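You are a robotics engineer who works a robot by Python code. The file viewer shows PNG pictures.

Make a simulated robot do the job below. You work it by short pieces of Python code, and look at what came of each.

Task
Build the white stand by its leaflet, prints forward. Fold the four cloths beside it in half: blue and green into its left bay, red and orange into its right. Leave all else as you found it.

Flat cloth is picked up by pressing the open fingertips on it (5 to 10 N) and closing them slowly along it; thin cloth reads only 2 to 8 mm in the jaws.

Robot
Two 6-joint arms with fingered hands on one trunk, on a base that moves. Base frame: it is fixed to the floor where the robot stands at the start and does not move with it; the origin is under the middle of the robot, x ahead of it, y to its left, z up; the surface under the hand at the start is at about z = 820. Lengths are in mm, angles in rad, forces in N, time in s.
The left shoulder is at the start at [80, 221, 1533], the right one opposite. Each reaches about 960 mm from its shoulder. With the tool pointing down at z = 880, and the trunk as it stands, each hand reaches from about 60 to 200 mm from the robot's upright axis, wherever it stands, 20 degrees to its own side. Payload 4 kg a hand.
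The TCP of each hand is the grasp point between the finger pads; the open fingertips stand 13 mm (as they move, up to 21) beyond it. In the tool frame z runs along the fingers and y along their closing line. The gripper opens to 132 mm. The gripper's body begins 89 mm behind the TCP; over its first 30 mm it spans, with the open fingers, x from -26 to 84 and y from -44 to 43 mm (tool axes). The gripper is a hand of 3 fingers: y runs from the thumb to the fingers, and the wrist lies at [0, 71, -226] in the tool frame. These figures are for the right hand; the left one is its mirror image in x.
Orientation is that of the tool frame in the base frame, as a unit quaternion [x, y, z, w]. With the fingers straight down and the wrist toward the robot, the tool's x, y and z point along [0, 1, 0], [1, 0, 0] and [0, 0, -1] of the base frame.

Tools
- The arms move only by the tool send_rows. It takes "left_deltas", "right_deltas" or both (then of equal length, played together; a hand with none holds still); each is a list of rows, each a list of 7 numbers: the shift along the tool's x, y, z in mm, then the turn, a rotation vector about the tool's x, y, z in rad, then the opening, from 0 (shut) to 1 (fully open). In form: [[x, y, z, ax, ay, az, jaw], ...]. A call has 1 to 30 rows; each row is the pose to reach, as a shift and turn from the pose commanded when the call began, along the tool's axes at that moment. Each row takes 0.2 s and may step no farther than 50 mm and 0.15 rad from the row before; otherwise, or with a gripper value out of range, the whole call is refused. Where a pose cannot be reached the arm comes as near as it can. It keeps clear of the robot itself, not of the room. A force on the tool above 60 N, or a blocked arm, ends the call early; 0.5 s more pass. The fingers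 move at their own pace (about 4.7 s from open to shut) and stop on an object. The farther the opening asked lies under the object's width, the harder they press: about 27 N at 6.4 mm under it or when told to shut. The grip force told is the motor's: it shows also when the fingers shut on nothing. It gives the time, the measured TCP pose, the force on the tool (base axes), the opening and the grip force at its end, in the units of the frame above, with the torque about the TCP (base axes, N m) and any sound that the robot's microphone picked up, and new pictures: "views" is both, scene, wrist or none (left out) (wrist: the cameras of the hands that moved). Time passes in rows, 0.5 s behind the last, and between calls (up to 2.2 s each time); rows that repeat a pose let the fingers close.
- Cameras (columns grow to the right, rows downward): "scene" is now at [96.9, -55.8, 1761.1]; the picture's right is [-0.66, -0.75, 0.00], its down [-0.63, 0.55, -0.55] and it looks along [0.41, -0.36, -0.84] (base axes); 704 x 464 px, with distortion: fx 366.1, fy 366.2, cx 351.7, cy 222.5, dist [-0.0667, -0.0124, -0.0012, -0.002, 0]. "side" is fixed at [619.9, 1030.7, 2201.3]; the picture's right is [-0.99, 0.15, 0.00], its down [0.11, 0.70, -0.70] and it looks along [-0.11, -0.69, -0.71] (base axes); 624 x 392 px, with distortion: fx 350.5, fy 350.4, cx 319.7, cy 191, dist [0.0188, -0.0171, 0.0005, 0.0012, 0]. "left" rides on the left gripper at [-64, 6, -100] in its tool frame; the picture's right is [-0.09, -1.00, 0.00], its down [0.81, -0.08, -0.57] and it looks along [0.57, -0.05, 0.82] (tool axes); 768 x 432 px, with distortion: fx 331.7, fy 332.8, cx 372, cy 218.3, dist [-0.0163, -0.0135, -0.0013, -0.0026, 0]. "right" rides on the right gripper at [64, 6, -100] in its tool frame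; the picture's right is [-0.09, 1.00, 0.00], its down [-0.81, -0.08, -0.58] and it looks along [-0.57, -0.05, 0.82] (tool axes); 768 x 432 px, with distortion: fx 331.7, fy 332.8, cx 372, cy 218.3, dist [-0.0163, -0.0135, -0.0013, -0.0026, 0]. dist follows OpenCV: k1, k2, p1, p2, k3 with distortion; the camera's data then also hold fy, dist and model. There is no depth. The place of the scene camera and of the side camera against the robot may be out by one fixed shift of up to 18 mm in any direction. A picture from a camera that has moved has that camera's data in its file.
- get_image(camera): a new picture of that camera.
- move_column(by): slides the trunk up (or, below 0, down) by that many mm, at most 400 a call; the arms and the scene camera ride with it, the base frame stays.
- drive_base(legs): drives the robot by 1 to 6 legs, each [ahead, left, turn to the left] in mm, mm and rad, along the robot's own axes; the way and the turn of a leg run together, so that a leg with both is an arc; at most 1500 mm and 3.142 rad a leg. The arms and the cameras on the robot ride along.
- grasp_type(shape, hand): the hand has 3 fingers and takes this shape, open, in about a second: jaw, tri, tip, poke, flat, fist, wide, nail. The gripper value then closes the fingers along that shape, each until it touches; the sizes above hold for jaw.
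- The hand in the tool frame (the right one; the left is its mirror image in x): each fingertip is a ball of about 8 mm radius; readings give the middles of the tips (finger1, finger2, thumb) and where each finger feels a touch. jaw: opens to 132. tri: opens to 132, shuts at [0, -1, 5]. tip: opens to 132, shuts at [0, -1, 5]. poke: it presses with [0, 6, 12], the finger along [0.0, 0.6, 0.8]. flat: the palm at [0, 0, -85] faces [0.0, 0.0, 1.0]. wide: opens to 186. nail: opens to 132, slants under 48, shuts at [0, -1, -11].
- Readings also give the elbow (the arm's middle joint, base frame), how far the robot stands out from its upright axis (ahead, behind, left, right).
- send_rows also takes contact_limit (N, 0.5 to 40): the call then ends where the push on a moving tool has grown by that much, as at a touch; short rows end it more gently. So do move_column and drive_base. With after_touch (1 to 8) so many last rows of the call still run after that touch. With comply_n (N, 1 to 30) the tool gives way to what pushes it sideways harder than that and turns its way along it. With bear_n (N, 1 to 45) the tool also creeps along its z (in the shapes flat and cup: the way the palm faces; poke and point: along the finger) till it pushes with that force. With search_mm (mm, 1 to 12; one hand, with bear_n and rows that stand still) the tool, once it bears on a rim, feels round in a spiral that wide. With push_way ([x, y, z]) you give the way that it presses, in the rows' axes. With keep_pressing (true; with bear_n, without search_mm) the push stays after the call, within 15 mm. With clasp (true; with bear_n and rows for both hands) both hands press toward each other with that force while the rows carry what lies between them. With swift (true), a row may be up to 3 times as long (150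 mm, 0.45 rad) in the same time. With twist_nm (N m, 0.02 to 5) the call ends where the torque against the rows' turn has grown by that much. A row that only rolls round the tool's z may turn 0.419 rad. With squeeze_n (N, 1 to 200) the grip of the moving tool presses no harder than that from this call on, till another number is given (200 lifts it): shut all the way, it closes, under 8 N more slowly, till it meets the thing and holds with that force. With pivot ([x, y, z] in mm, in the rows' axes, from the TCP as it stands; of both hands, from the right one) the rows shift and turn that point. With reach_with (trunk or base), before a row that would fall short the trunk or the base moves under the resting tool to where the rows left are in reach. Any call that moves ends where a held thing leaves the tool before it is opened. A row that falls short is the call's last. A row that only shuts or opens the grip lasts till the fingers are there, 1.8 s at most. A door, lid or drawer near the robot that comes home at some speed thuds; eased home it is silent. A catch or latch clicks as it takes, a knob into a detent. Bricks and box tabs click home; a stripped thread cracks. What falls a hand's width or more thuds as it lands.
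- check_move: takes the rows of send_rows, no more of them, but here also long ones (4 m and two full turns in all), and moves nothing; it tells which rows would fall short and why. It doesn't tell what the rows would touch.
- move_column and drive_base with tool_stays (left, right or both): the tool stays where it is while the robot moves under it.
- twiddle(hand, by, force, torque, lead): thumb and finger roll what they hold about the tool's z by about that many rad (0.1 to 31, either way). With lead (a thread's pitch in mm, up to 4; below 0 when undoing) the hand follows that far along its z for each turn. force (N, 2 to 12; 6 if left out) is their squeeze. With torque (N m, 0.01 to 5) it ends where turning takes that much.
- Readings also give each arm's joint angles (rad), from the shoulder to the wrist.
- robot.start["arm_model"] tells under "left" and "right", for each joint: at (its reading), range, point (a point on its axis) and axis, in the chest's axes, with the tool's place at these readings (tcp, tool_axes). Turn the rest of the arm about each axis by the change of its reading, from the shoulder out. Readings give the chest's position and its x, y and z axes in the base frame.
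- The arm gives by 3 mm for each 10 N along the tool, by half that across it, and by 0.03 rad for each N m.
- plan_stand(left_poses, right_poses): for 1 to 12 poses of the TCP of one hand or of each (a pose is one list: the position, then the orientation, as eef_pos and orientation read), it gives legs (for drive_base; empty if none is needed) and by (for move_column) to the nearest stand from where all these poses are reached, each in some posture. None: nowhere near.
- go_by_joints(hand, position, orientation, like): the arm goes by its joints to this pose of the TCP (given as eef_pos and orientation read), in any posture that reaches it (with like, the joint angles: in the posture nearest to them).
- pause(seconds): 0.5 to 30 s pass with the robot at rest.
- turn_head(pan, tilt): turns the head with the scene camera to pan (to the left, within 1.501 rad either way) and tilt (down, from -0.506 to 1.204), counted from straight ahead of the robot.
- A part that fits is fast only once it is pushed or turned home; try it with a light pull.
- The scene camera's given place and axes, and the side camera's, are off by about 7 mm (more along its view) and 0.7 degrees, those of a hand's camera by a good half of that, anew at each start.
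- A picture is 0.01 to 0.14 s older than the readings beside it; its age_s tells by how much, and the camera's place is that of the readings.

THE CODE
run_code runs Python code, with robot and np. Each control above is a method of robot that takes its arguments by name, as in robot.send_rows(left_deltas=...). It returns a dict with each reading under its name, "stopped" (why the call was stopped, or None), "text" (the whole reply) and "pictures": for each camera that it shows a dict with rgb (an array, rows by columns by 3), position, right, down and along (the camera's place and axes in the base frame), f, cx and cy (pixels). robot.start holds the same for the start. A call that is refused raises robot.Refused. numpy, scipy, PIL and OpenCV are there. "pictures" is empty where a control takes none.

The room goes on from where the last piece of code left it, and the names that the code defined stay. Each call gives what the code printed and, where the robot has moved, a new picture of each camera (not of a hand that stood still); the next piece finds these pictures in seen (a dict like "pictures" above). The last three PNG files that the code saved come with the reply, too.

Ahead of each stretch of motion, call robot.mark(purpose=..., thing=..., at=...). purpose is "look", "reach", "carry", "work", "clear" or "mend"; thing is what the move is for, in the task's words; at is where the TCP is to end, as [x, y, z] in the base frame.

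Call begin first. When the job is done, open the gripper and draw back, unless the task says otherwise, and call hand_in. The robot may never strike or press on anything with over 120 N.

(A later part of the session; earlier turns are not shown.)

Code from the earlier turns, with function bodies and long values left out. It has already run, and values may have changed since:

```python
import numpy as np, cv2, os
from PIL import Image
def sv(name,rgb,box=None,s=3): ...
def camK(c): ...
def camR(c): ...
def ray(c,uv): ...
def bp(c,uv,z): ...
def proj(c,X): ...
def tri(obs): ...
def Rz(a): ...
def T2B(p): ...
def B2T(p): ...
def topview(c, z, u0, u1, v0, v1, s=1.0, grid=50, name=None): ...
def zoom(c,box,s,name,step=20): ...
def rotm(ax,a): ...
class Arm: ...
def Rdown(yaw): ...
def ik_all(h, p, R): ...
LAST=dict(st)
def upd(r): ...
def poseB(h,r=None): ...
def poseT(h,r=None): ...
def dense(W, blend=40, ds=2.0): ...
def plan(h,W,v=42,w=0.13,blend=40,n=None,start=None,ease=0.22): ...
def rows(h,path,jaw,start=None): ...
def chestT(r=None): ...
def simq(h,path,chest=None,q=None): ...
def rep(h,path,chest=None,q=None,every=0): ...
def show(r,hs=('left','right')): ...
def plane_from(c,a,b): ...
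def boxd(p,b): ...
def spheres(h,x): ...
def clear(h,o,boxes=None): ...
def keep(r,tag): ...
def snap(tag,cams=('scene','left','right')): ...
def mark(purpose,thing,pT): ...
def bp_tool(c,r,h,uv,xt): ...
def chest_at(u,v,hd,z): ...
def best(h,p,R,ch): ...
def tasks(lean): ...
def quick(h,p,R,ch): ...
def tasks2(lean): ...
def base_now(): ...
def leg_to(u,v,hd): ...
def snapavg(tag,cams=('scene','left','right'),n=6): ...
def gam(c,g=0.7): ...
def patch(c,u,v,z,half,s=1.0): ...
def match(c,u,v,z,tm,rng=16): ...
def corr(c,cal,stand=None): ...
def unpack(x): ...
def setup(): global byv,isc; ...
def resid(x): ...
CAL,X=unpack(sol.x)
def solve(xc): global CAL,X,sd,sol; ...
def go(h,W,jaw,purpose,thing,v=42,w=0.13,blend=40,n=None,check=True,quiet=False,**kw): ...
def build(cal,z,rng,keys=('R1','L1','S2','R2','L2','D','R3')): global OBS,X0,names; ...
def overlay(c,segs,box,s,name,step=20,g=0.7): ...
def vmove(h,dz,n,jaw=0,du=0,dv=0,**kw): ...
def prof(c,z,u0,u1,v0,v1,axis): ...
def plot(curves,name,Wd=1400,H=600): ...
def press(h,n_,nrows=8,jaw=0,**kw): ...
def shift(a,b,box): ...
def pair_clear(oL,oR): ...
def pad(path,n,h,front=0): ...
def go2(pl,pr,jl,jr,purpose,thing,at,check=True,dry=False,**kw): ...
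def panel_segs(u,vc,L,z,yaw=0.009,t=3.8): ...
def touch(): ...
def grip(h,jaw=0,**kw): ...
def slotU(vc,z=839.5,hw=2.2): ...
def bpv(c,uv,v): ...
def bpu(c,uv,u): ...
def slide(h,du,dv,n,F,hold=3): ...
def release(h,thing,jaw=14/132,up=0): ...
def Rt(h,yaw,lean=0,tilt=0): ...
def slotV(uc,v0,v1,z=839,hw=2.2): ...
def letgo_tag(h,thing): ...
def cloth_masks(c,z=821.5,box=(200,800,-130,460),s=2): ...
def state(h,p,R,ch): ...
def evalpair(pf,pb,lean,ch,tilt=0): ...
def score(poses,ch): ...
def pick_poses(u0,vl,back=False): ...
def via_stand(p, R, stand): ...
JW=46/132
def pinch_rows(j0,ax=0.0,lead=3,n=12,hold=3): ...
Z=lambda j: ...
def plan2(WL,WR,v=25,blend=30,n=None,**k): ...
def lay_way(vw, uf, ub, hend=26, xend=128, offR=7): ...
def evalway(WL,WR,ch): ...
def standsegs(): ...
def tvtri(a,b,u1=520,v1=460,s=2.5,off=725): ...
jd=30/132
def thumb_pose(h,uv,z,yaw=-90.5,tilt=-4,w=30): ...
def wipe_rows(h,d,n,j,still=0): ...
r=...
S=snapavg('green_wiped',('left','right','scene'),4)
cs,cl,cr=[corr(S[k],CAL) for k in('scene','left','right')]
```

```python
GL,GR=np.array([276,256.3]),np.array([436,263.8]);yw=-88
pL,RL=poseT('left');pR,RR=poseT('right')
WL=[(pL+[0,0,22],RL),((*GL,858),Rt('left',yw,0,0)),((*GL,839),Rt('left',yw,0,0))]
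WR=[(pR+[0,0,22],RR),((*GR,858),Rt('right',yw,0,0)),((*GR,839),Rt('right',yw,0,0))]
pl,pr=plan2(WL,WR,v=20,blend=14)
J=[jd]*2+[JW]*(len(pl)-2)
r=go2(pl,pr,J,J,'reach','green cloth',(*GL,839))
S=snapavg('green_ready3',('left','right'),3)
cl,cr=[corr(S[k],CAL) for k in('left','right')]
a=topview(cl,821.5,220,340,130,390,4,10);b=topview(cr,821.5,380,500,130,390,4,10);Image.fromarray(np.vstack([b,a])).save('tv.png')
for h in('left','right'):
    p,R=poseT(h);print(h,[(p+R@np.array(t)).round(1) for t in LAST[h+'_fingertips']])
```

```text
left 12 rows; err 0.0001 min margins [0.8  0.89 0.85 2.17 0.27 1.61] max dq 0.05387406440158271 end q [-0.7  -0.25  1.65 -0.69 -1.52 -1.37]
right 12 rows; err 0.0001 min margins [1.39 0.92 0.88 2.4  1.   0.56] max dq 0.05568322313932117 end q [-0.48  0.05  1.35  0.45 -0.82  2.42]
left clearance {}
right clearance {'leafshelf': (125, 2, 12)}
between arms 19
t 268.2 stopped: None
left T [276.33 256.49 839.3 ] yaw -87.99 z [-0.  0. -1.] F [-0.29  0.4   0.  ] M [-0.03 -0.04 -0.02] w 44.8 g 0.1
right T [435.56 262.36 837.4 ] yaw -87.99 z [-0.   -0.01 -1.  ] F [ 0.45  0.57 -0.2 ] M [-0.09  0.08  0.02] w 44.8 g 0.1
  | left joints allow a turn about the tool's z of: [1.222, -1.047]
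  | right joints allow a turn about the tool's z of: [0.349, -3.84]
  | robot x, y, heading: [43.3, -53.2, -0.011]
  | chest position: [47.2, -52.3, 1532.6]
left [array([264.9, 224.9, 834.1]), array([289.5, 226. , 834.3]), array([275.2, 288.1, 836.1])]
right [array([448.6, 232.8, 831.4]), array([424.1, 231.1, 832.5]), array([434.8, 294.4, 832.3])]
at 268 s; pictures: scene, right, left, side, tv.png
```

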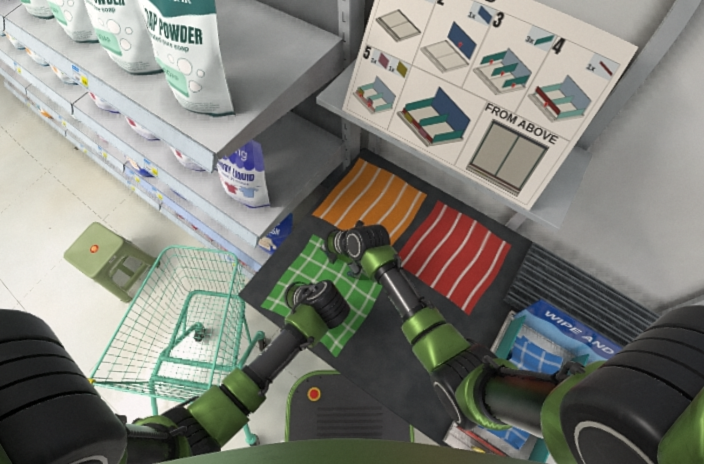

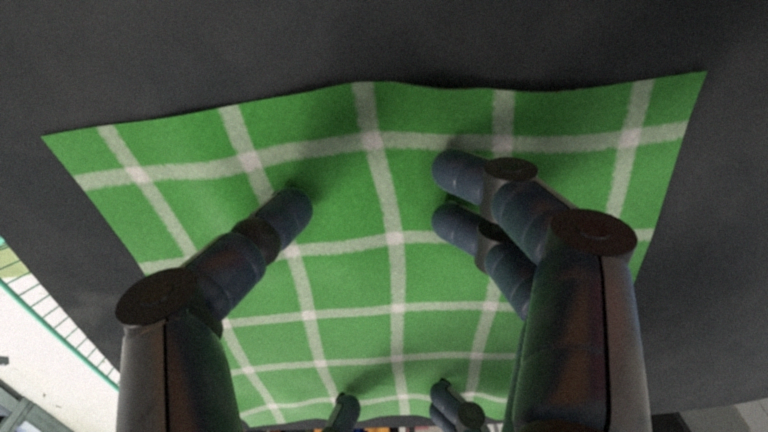

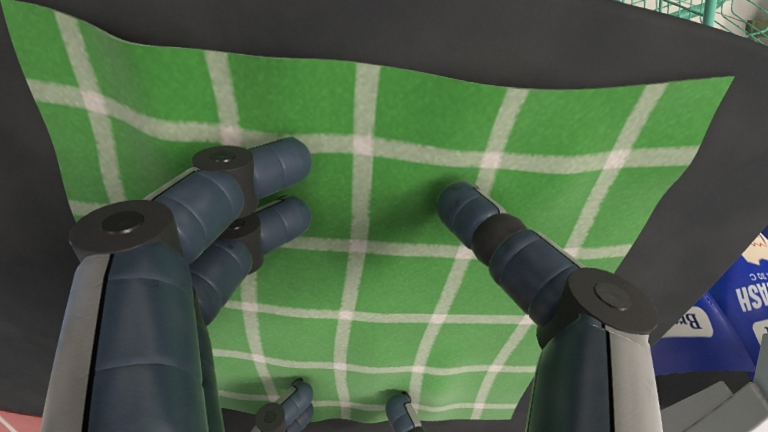

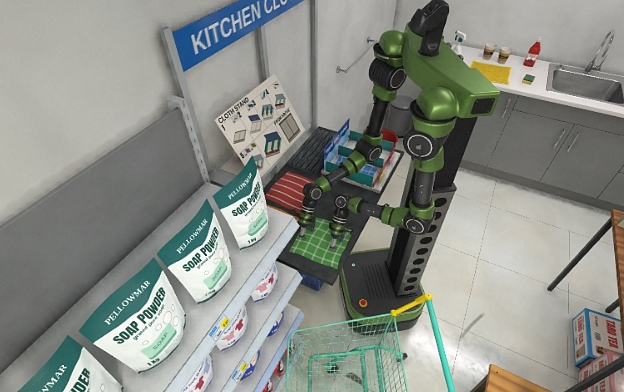

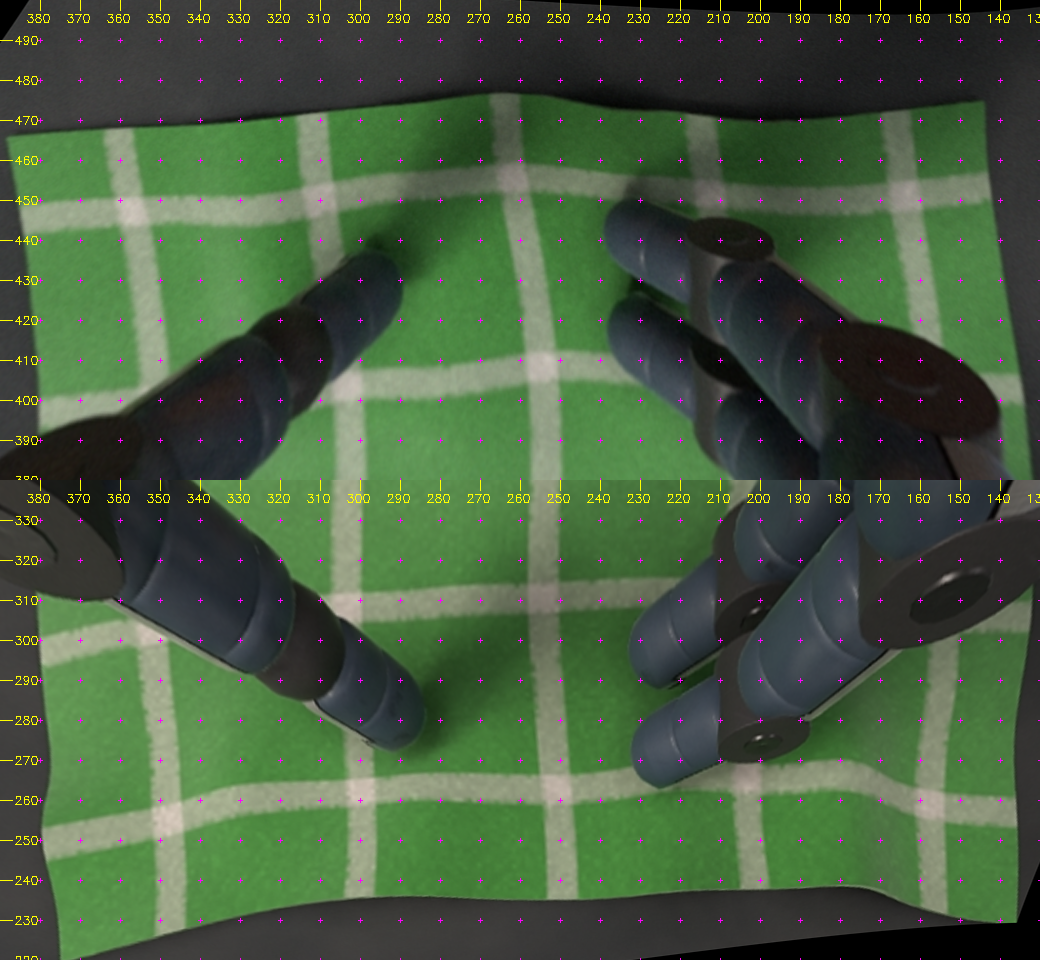

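```python
mark('work','green cloth',(*GL,834.8))
def pinch_rows(w0=46,still=7): return [Z(w0/132)]*still+[Z(w/132) for w in np.linspace(w0,16,8)[1:]]
r=upd(robot.send_rows(left_deltas=pinch_rows(),right_deltas=pinch_rows(),bear_n=7));show(r)
print(r['left_fingertips'],r['right_fingertips'],r.get('left_mean force'),r.get('right_mean force'))
```

```text
t 271.0 stopped: stopped in row 9 (right hand): the held thing left the tool; the commanded pose is now the measured one
left T [276.81 256.84 833.  ] yaw -87.99 z [-0. -0. -1.] F [0.58 0.05 4.1 ] M [-0.01  0.02  0.03] w 19.4 g 5.7
right T [436.03 265.79 834.6 ] yaw -87.99 z [ 0. -0. -1.] F [-0.6   2.53  5.6 ] M [-0.02  0.06  0.01] w 36.2 g 0.0
  | left joints allow a turn about the tool's z of: [1.222, -1.047]
  | right joints allow a turn about the tool's z of: [0.349, -3.84]
  | robot x, y, heading: [43.4, -53.2, -0.011]
  | chest position: [47.0, -51.8, 1532.7]
  | stopped in row 9 (right hand): the held thing left the tool; the commanded pose is now the measured one
[[-11.8, 13.6, 3.0], [12.2, 13.8, 3.3], [-0.3, -12.7, 1.7]] [[12.2, 25.2, 5.0], [-12.1, 25.0, 5.6], [-0.3, -26.3, 4.7]] [-0.64, 0.25, 4.04] [-0.48, -0.63, 4.72]
at 271 s; pictures: scene, right, left, side
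```

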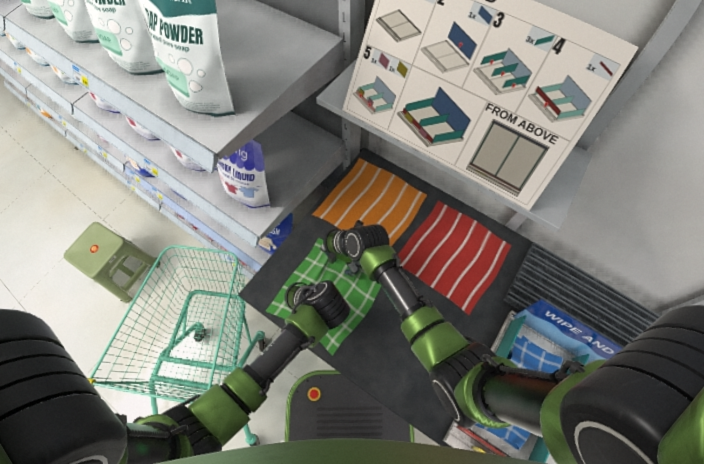

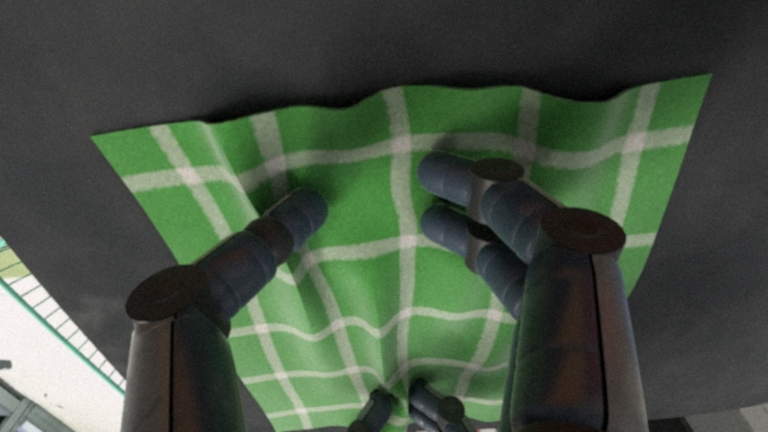

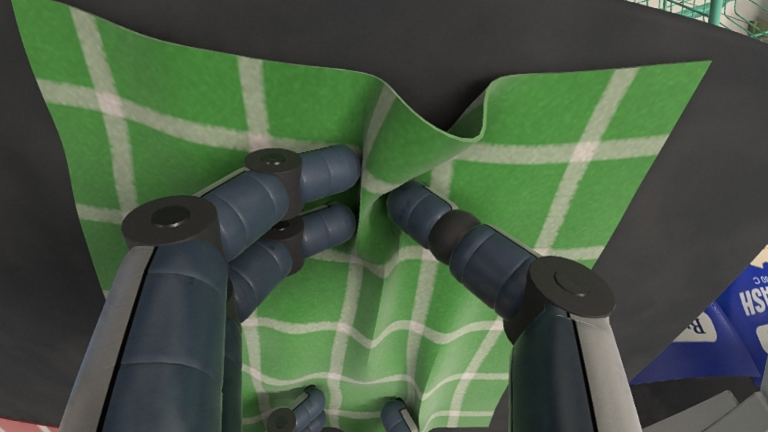

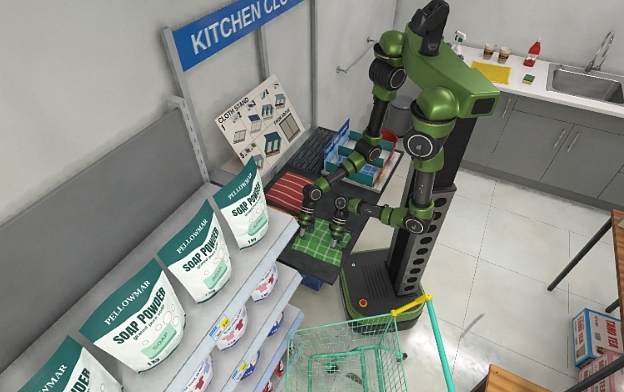

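```python
S=snapavg('green_p3',('left','right'),3)
cl,cr=[corr(S[k],CAL) for k in('left','right')]
def tipmarks(im,u1,v1,s,h):
    p,R=poseT(h)
    for t in LAST[h+'_fingertips']:
        q=p+R@np.array(t);cv2.circle(im,(int((v1-q[1])*s),int((u1-q[0])*s)),4,(255,0,0),-1);print(h,q.round(1))
    return im
a=tipmarks(topview(cl,821.5,220,350,130,390,4,10),350,390,4,'left');b=tipmarks(topview(cr,821.5,350,490,130,390,4,10),490,390,4,'right');Image.fromarray(np.vstack([b,a])).save('tv.png')
zoom(gam(cl,0.7),(280,50,530,300),4,'z1.png',0);
```

```text
left [265.5 242.8 830.1]
left [289.5 243.5 829.7]
left [276.1 269.5 831.3]
right [449.1 241.  829.7]
right [424.8 240.4 829. ]
right [434.8 292.1 829.8]
at 271 s; pictures: tv.png, z1.png
```

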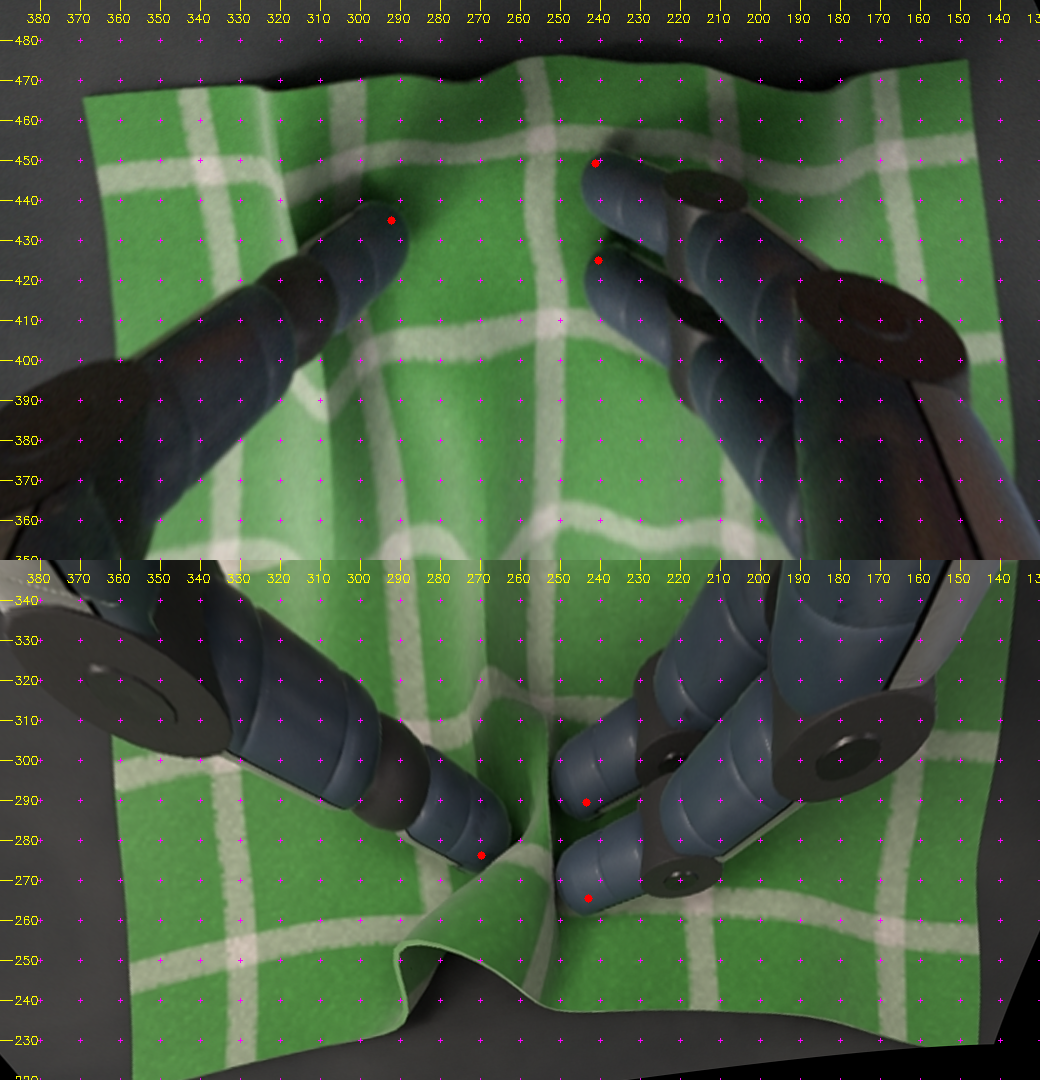

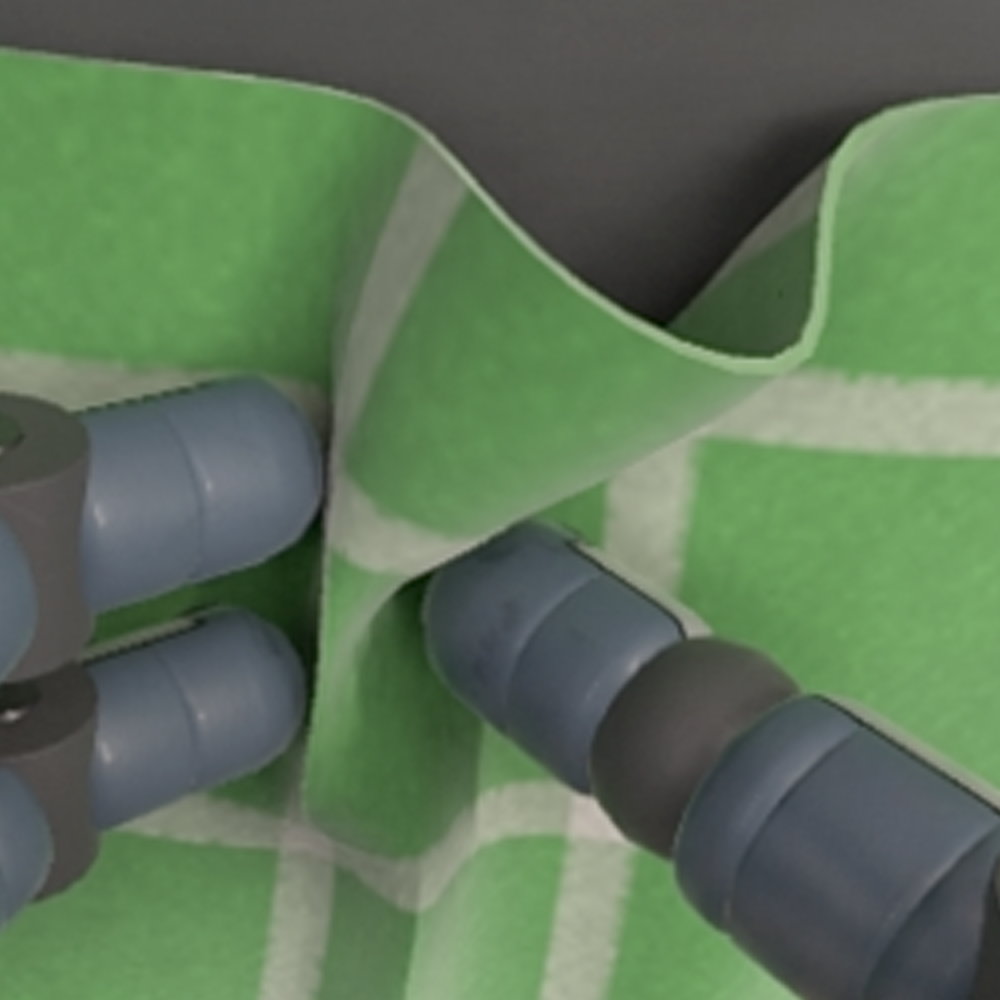

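```python
pR,RR=poseT('right');GR=np.array([435.,255.8])
WR=[(pR+[0,0,8],RR),((*GR,842),Rt('right',-88,0,0.15)),((*GR,838.5),Rt('right',-88,0,0.15))]
pr=plan('right',WR,n=6,blend=3)
mark('mend','green cloth',(*GR,838.5))
r=upd(robot.send_rows(right_deltas=rows('right',pr,[36/132]*2+[JW]*4)));show(r)
print(r['right_fingertips'],r['left_gripper_width'],r['left_grip_force'],poseT('left')[0])
```

```text
t 273.2 stopped: None
left T [276.89 256.4  833.7 ] yaw -87.99 z [-0.  0. -1.] F [-0.22 -0.04  5.2 ] M [-0.01 -0.01  0.01] w 17.0 g 0.9
right T [434.96 253.15 835.7 ] yaw -87.99 z [-0. -0. -1.] F [0.43 0.43 0.1 ] M [-0.09  0.09  0.02] w 45.4 g 0.0
  | right joints allow a turn about the tool's z of: [0.349, -3.84]
  | robot x, y, heading: [43.3, -53.2, -0.011]
  | chest position: [46.8, -52.5, 1532.6]
[[12.2, 30.1, 4.2], [-11.9, 30.0, 4.6], [0.2, -32.0, 4.3]] 17.0 0.9 [276.89 256.4  833.7 ]
at 273 s; pictures: scene, right, side
```

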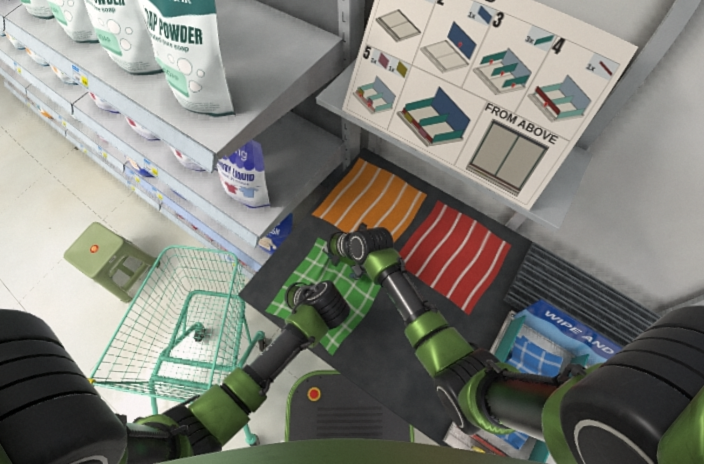

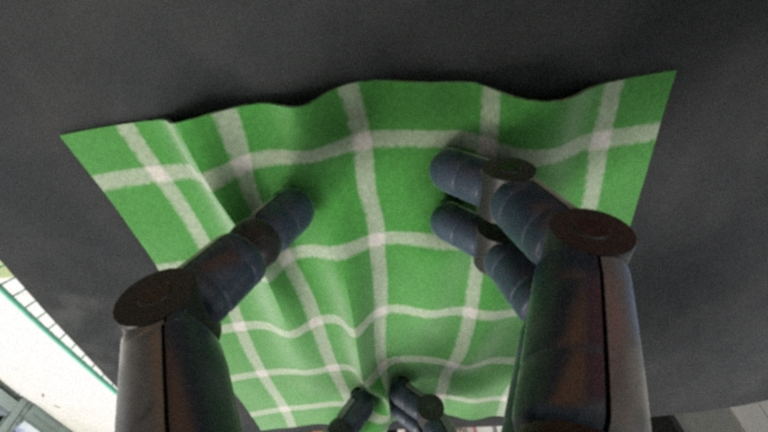

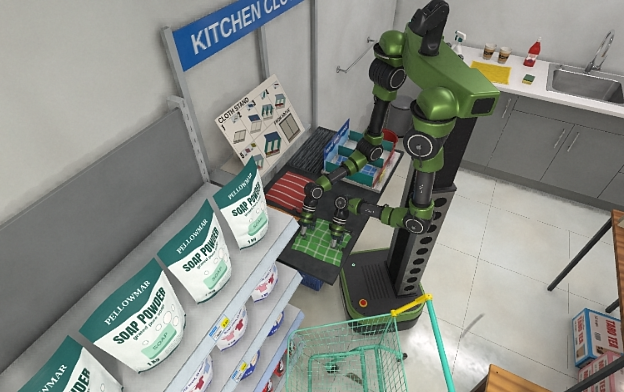

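```python
mark('work','green cloth',(435,255,834.8))
rr=[[0,-2,0,0,0,0,JW]]*5+[[0,-2,0,0,0,0,w/132] for w in np.linspace(46,16,8)[1:]]
rl=[Z(0)]*len(rr)
r=upd(robot.send_rows(left_deltas=rl,right_deltas=rr,bear_n=7));show(r)
print(r['left_fingertips'],r['right_fingertips'],r.get('left_mean force'),r.get('right_mean force'))
```

```text
t 278.9 stopped: None
left T [277.25 255.55 832.7 ] yaw -88.10 z [-0.  0. -1.] F [ 0.1 -0.3  6.2] M [ 0.02 -0.04 -0.02] w 9.7 g 26.6
right T [434.98 254.65 833.7 ] yaw -88.10 z [ 0.  0. -1.] F [ 1.25 -2.06  8.8 ] M [-0.15  0.16  0.03] w 14.0 g 1.5
  | left joints allow a turn about the tool's z of: [1.222, -1.047]
  | right joints allow a turn about the tool's z of: [0.349, -3.84]
  | robot x, y, heading: [43.3, -53.2, -0.011]
  | chest position: [45.5, -53.0, 1532.7]
[[-11.7, 8.2, 3.1], [12.8, 7.7, 3.3], [-0.4, -4.7, 0.6]] [[11.2, 12.2, 4.1], [-11.8, 11.3, 4.2], [0.4, -12.3, 1.4]] [0.09, -0.85, 6.59] [-0.47, -0.81, 6.94]
at 279 s; pictures: scene, right, left, side
```

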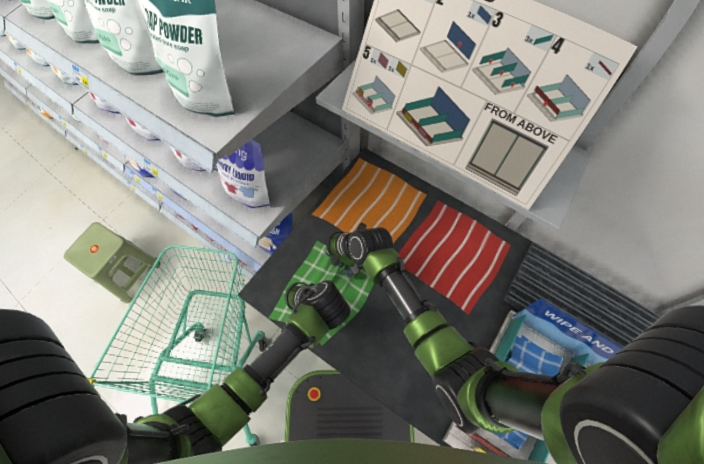

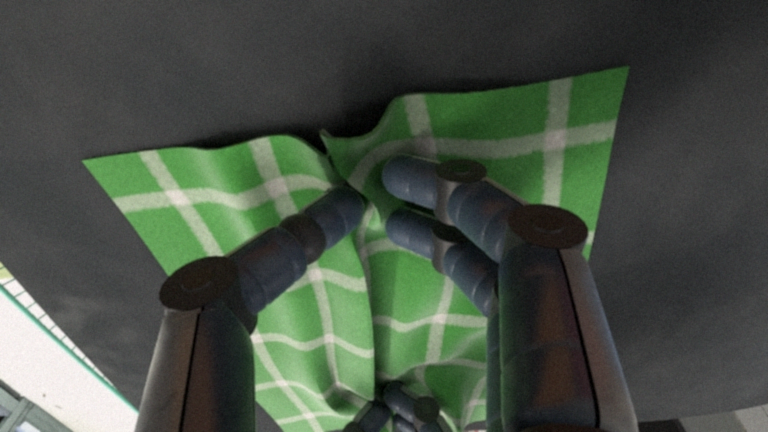

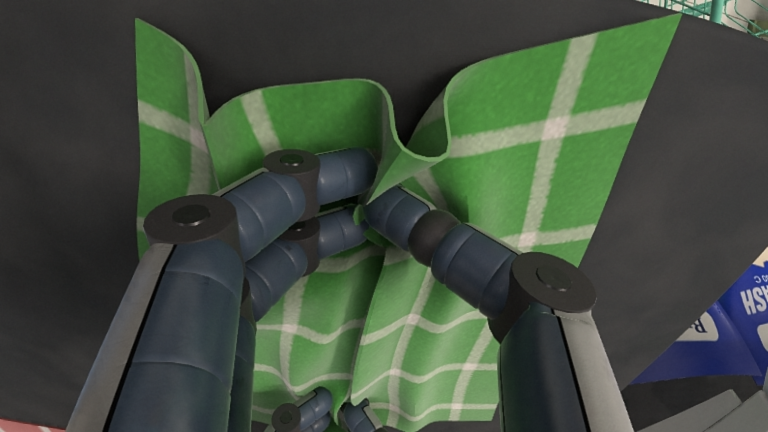

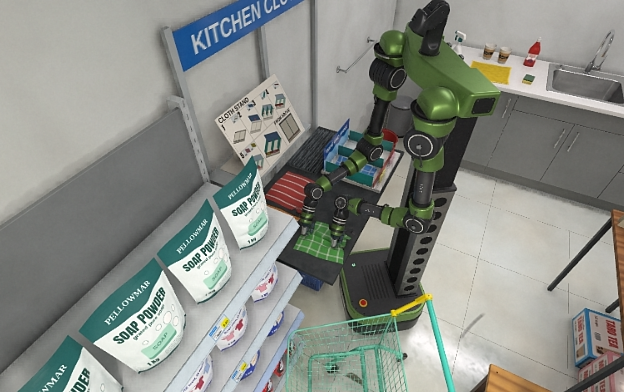

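```python
r=upd(robot.send_rows(right_deltas=[Z(0)]*3));show(r)
S=snapavg('green_p4',('left','right'),3)
cl,cr=[corr(S[k],CAL) for k in('left','right')]
a=tipmarks(topview(cl,821.5,220,350,130,390,4,10),350,390,4,'left');b=tipmarks(topview(cr,821.5,350,490,130,390,4,10),490,390,4,'right');Image.fromarray(np.vstack([b,a])).save('tv.png')
```

```text
t 280.7 stopped: None
left T [277.34 255.61 832.7 ] yaw -88.10 z [-0.  0. -1.] F [0.36 0.01 5.8 ] M [-0.01 -0.01 -0.01] w 9.5 g 27.3
right T [434.69 254.19 832.7 ] yaw -87.99 z [-0. -0. -1.] F [ 0.42 -2.29  6.2 ] M [-0.12  0.16  0.02] w 10.5 g 26.7
  | right joints allow a turn about the tool's z of: [0.349, -3.84]
  | robot x, y, heading: [43.3, -53.2, -0.011]
  | chest position: [45.7, -53.1, 1532.6]
left [265.9 247.  829.6]
left [290.4 248.3 829.4]
left [276.8 260.3 832.1]
right [447.2 246.3 830.3]
right [423.1 244.9 829.5]
right [434.8 259.6 832. ]
at 281 s; pictures: scene, right, side, tv.png
```

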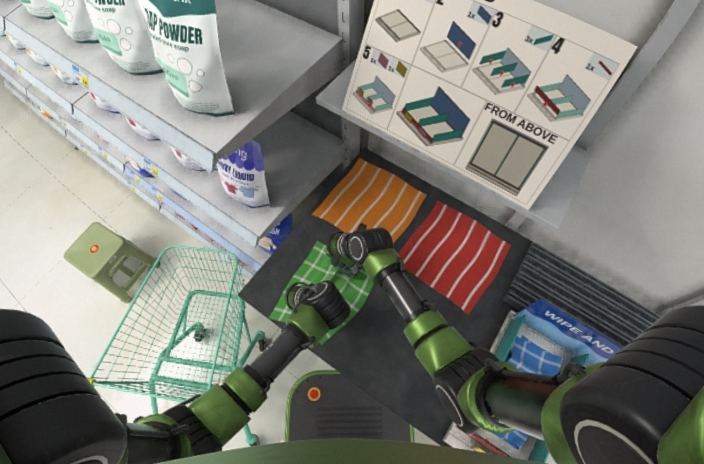

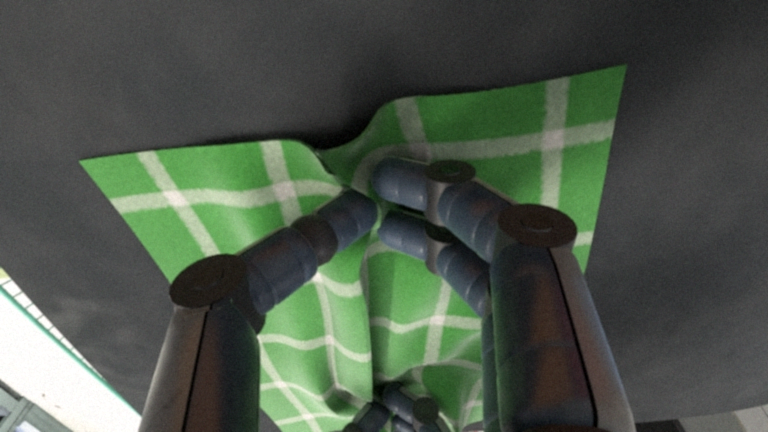

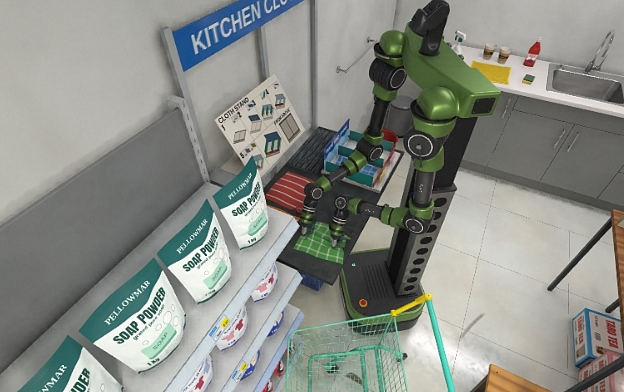

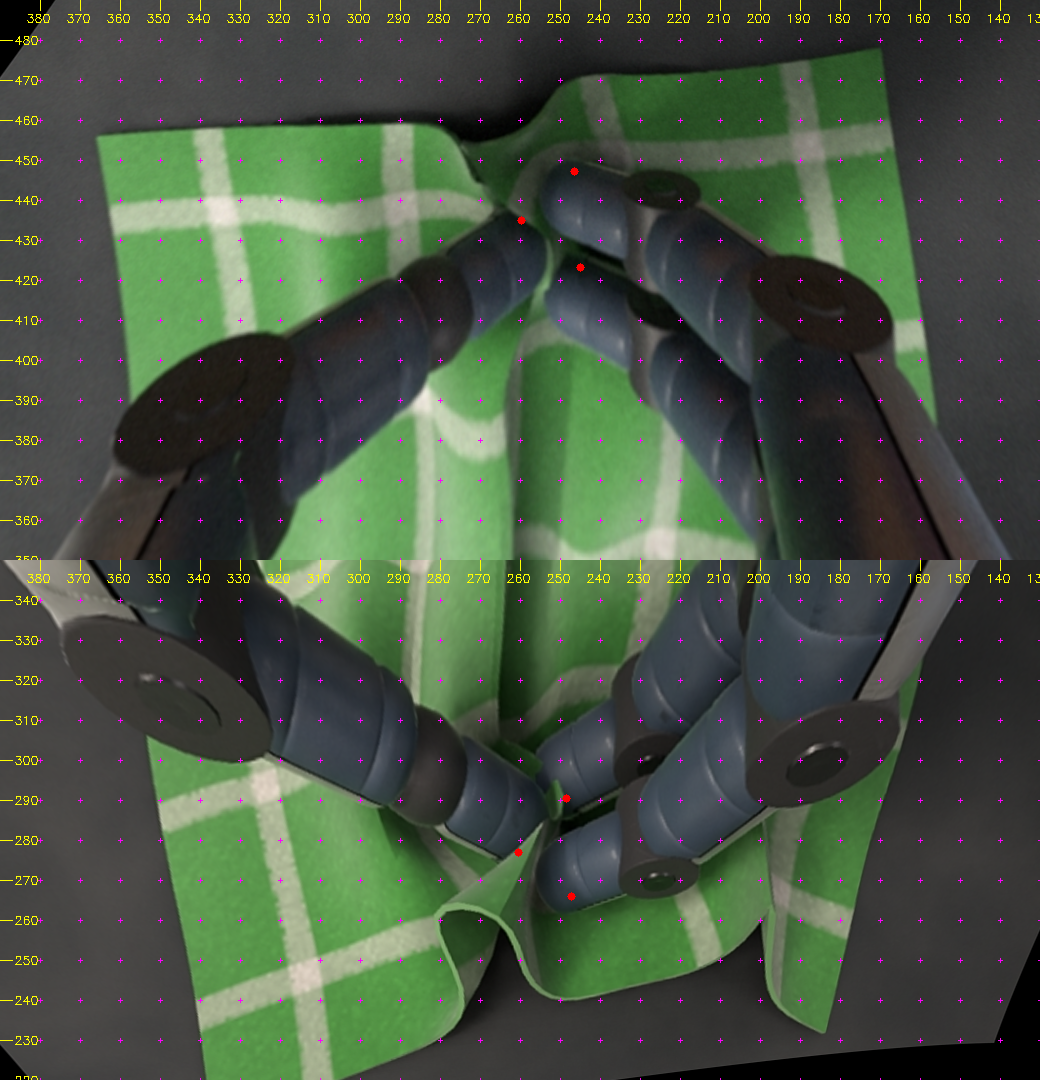

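```python
pR,RR=poseT('right');j2=26/132
mark('mend','green cloth',(435,264,839))
R2=Rt('right',-88,0,0)
path=[(pR+[0,1,3],RR),(np.array([435,258,840.5]),R2),(np.array([435,262,841]),R2),(np.array([435,264,840]),R2),(np.array([435,264,839]),R2)]
r=upd(robot.send_rows(right_deltas=rows('right',path,j2)));show(r)
S=snapavg('green_p5',('left','right'),3)
cl,cr=[corr(S[k],CAL) for k in('left','right')]
a=tipmarks(topview(cl,821.5,220,350,130,390,4,10),350,390,4,'left');b=tipmarks(topview(cr,821.5,350,490,130,390,4,10),490,390,4,'right');Image.fromarray(np.vstack([b,a])).save('tv.png')
```

```text
t 282.1 stopped: None
left T [277.52 255.87 832.7 ] yaw -88.10 z [-0.  0. -1.] F [-0.1  -1.06  6.4 ] M [-0.   -0.01  0.  ] w 9.5 g 27.3
right T [434.75 264.49 837.  ] yaw -87.99 z [ 0.  0. -1.] F [-0.02 -0.14  0.6 ] M [0.01 0.07 0.02] w 26.5 g 0.0
  | right joints allow a turn about the tool's z of: [0.349, -3.84]
  | robot x, y, heading: [43.3, -53.2, -0.011]
  | chest position: [46.6, -52.7, 1532.7]
left [266.1 247.3 829.6]
left [290.6 248.6 829.3]
left [277.  260.6 832.1]
right [447.1 243.4 832.6]
right [423.8 243.2 832.3]
right [434.  286.9 833.4]
at 282 s; pictures: scene, right, side, tv.png
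```

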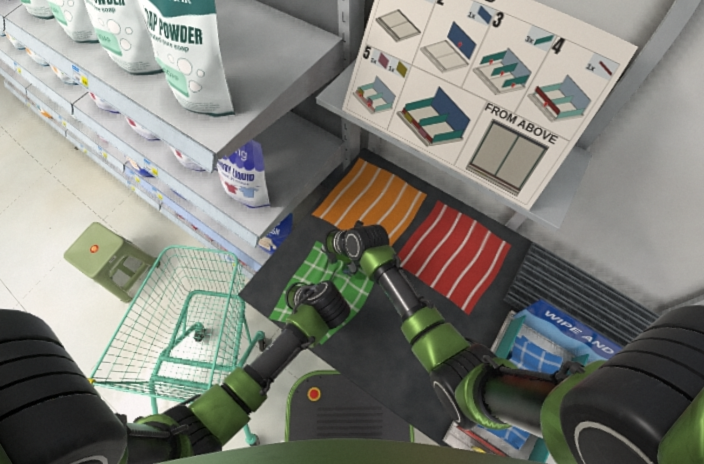

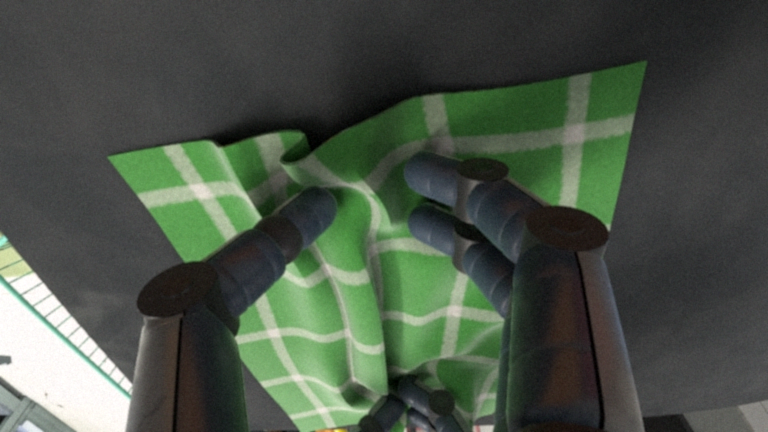

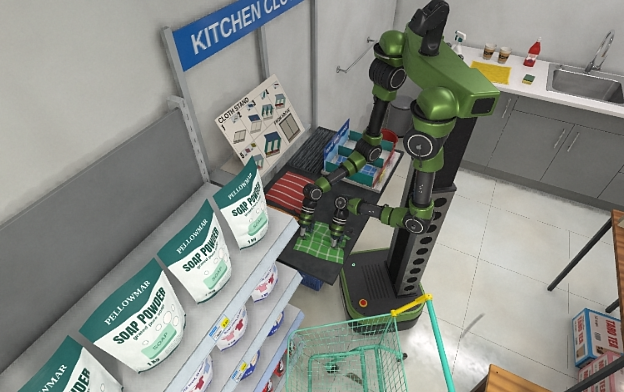

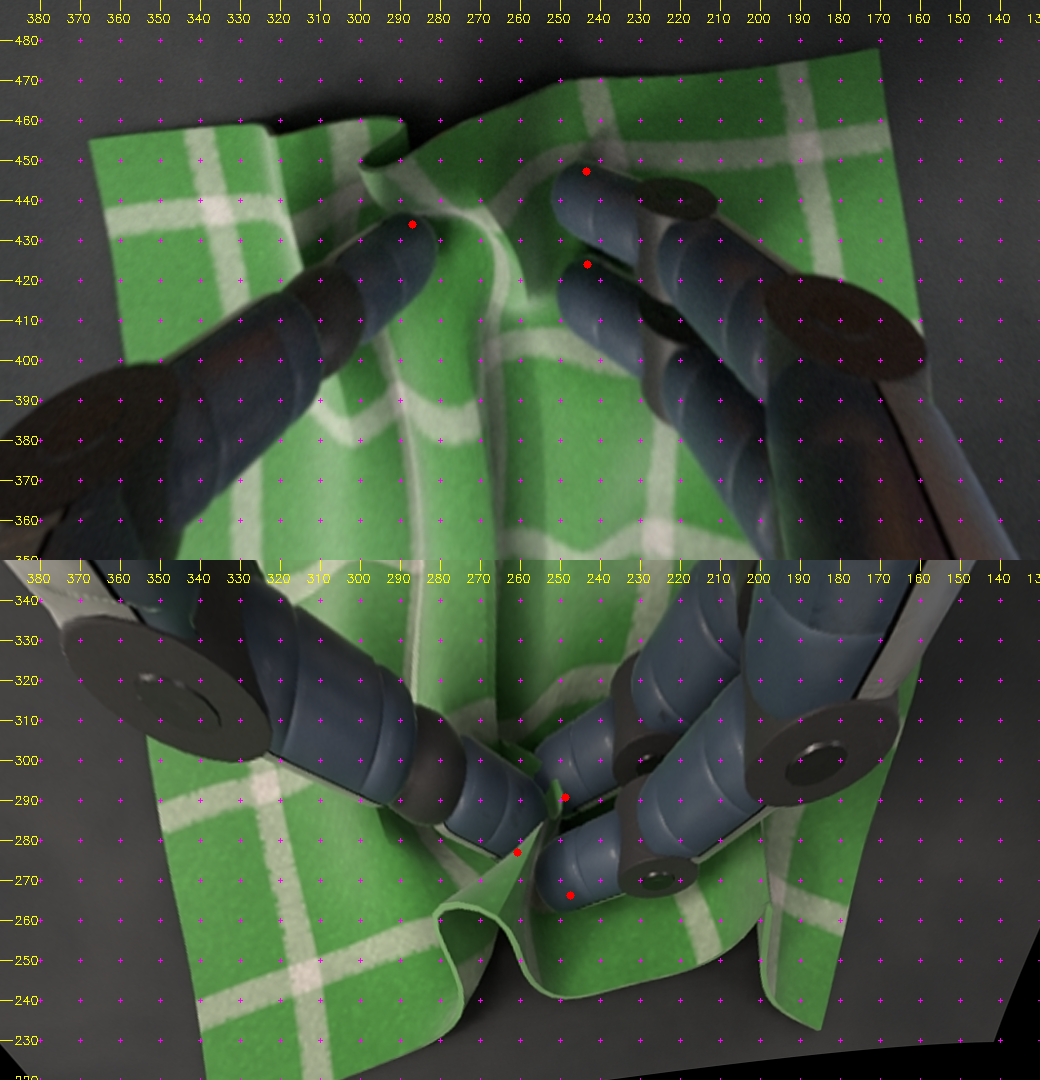

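```python
pR,RR=poseT('right');R2=Rt('right',-81,0,0)
mark('mend','green cloth',(434,270.5,839))
path=plan('right',[(pR+[0,0,7],RR),((434,270.5,844),R2),((434,270.5,839.5),R2)],n=6,blend=3)
r=upd(robot.send_rows(right_deltas=rows('right',path,j2)));show(r)
S=snapavg('green_p6',('right',),3)
cr=corr(S['right'],CAL)
b=tipmarks(topview(cr,821.5,350,490,130,390,4,10),490,390,4,'right');Image.fromarray(b).save('tv.png')
```

```text
t 283.7 stopped: None
left T [277.52 255.87 832.6 ] yaw -88.10 z [-0.  0. -1.] F [-0.38 -1.01  6.8 ] M [-0.03 -0.02 -0.01] w 9.5 g 27.5
right T [434.16 270.24 839.6 ] yaw -80.98 z [ 0.  0. -1.] F [ 0.57  0.41 -0.5 ] M [-0.06  0.09  0.01] w 25.4 g 0.1
  | right joints allow a turn about the tool's z of: [0.349, -3.84]
  | robot x, y, heading: [43.3, -53.2, -0.011]
  | chest position: [46.7, -52.7, 1532.7]
right [449.  250.8 835.2]
right [425.9 247.8 834.9]
right [430.1 292.  835. ]
at 284 s; pictures: scene, right, side, tv.png
```

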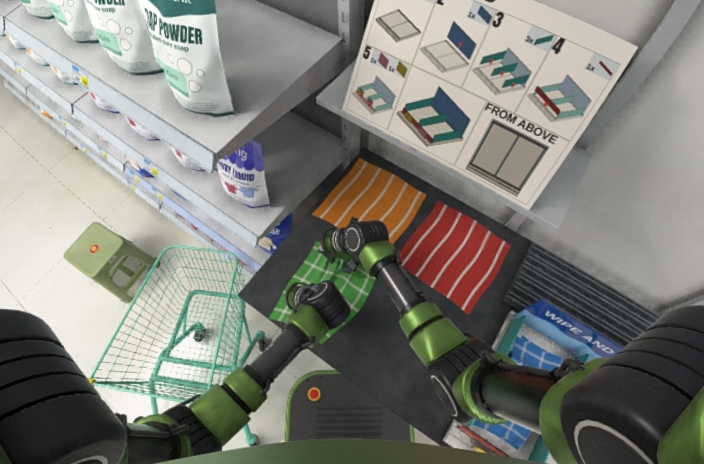

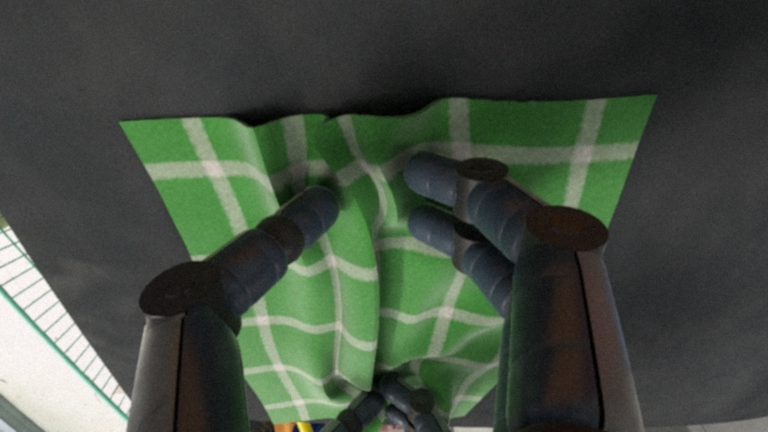

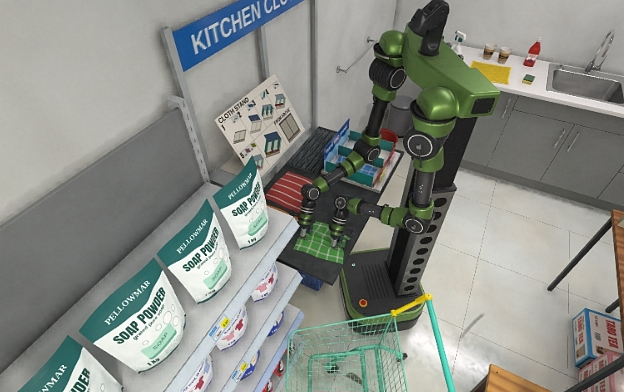

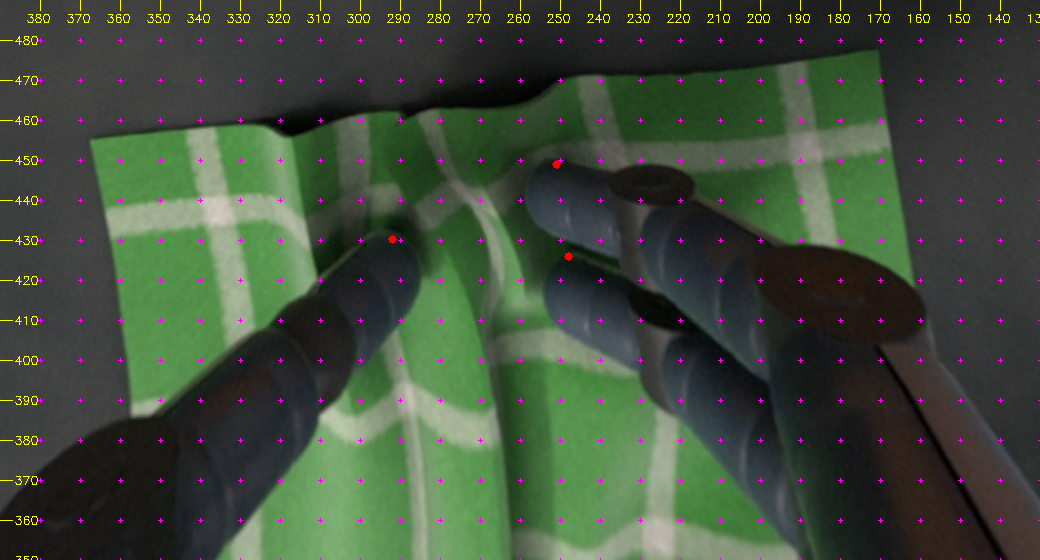

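```python
mark('work','green cloth',(434,270.5,834.8))
rr=[Z(j2)]*6+[Z(w/132) for w in(22,18,14)]+[Z(0)]*3
r=upd(robot.send_rows(right_deltas=rr,bear_n=7));show(r)
S=snapavg('green_p7',('right','left'),3)
cr=corr(S['right'],CAL);cl=corr(S['left'],CAL)
b=tipmarks(topview(cr,821.5,350,490,130,390,4,10),490,390,4,'right');Image.fromarray(b).save('tv.png');zoom(gam(cr,0.7),(260,80,500,330),4,'z1.png',0);
```

```text
t 289.1 stopped: None
left T [277.24 255.91 832.6 ] yaw -88.10 z [-0.  0. -1.] F [ 0.44 -1.29  6.7 ] M [-0.07 -0.01  0.  ] w 9.5 g 26.8
right T [434.57 272.4  834.2 ] yaw -80.98 z [ 0.    0.01 -1.  ] F [0.34 1.23 7.4 ] M [0.09 0.14 0.01] w 0.5 g 27.0
  | right joints allow a turn about the tool's z of: [0.349, -3.665]
  | robot x, y, heading: [43.3, -53.2, -0.011]
  | chest position: [45.9, -52.7, 1532.7]
right [446.8 273.5 830.2]
right [423.  269.8 830. ]
right [432.8 284.4 831. ]
at 289 s; pictures: scene, right, side, tv.png, z1.png
```

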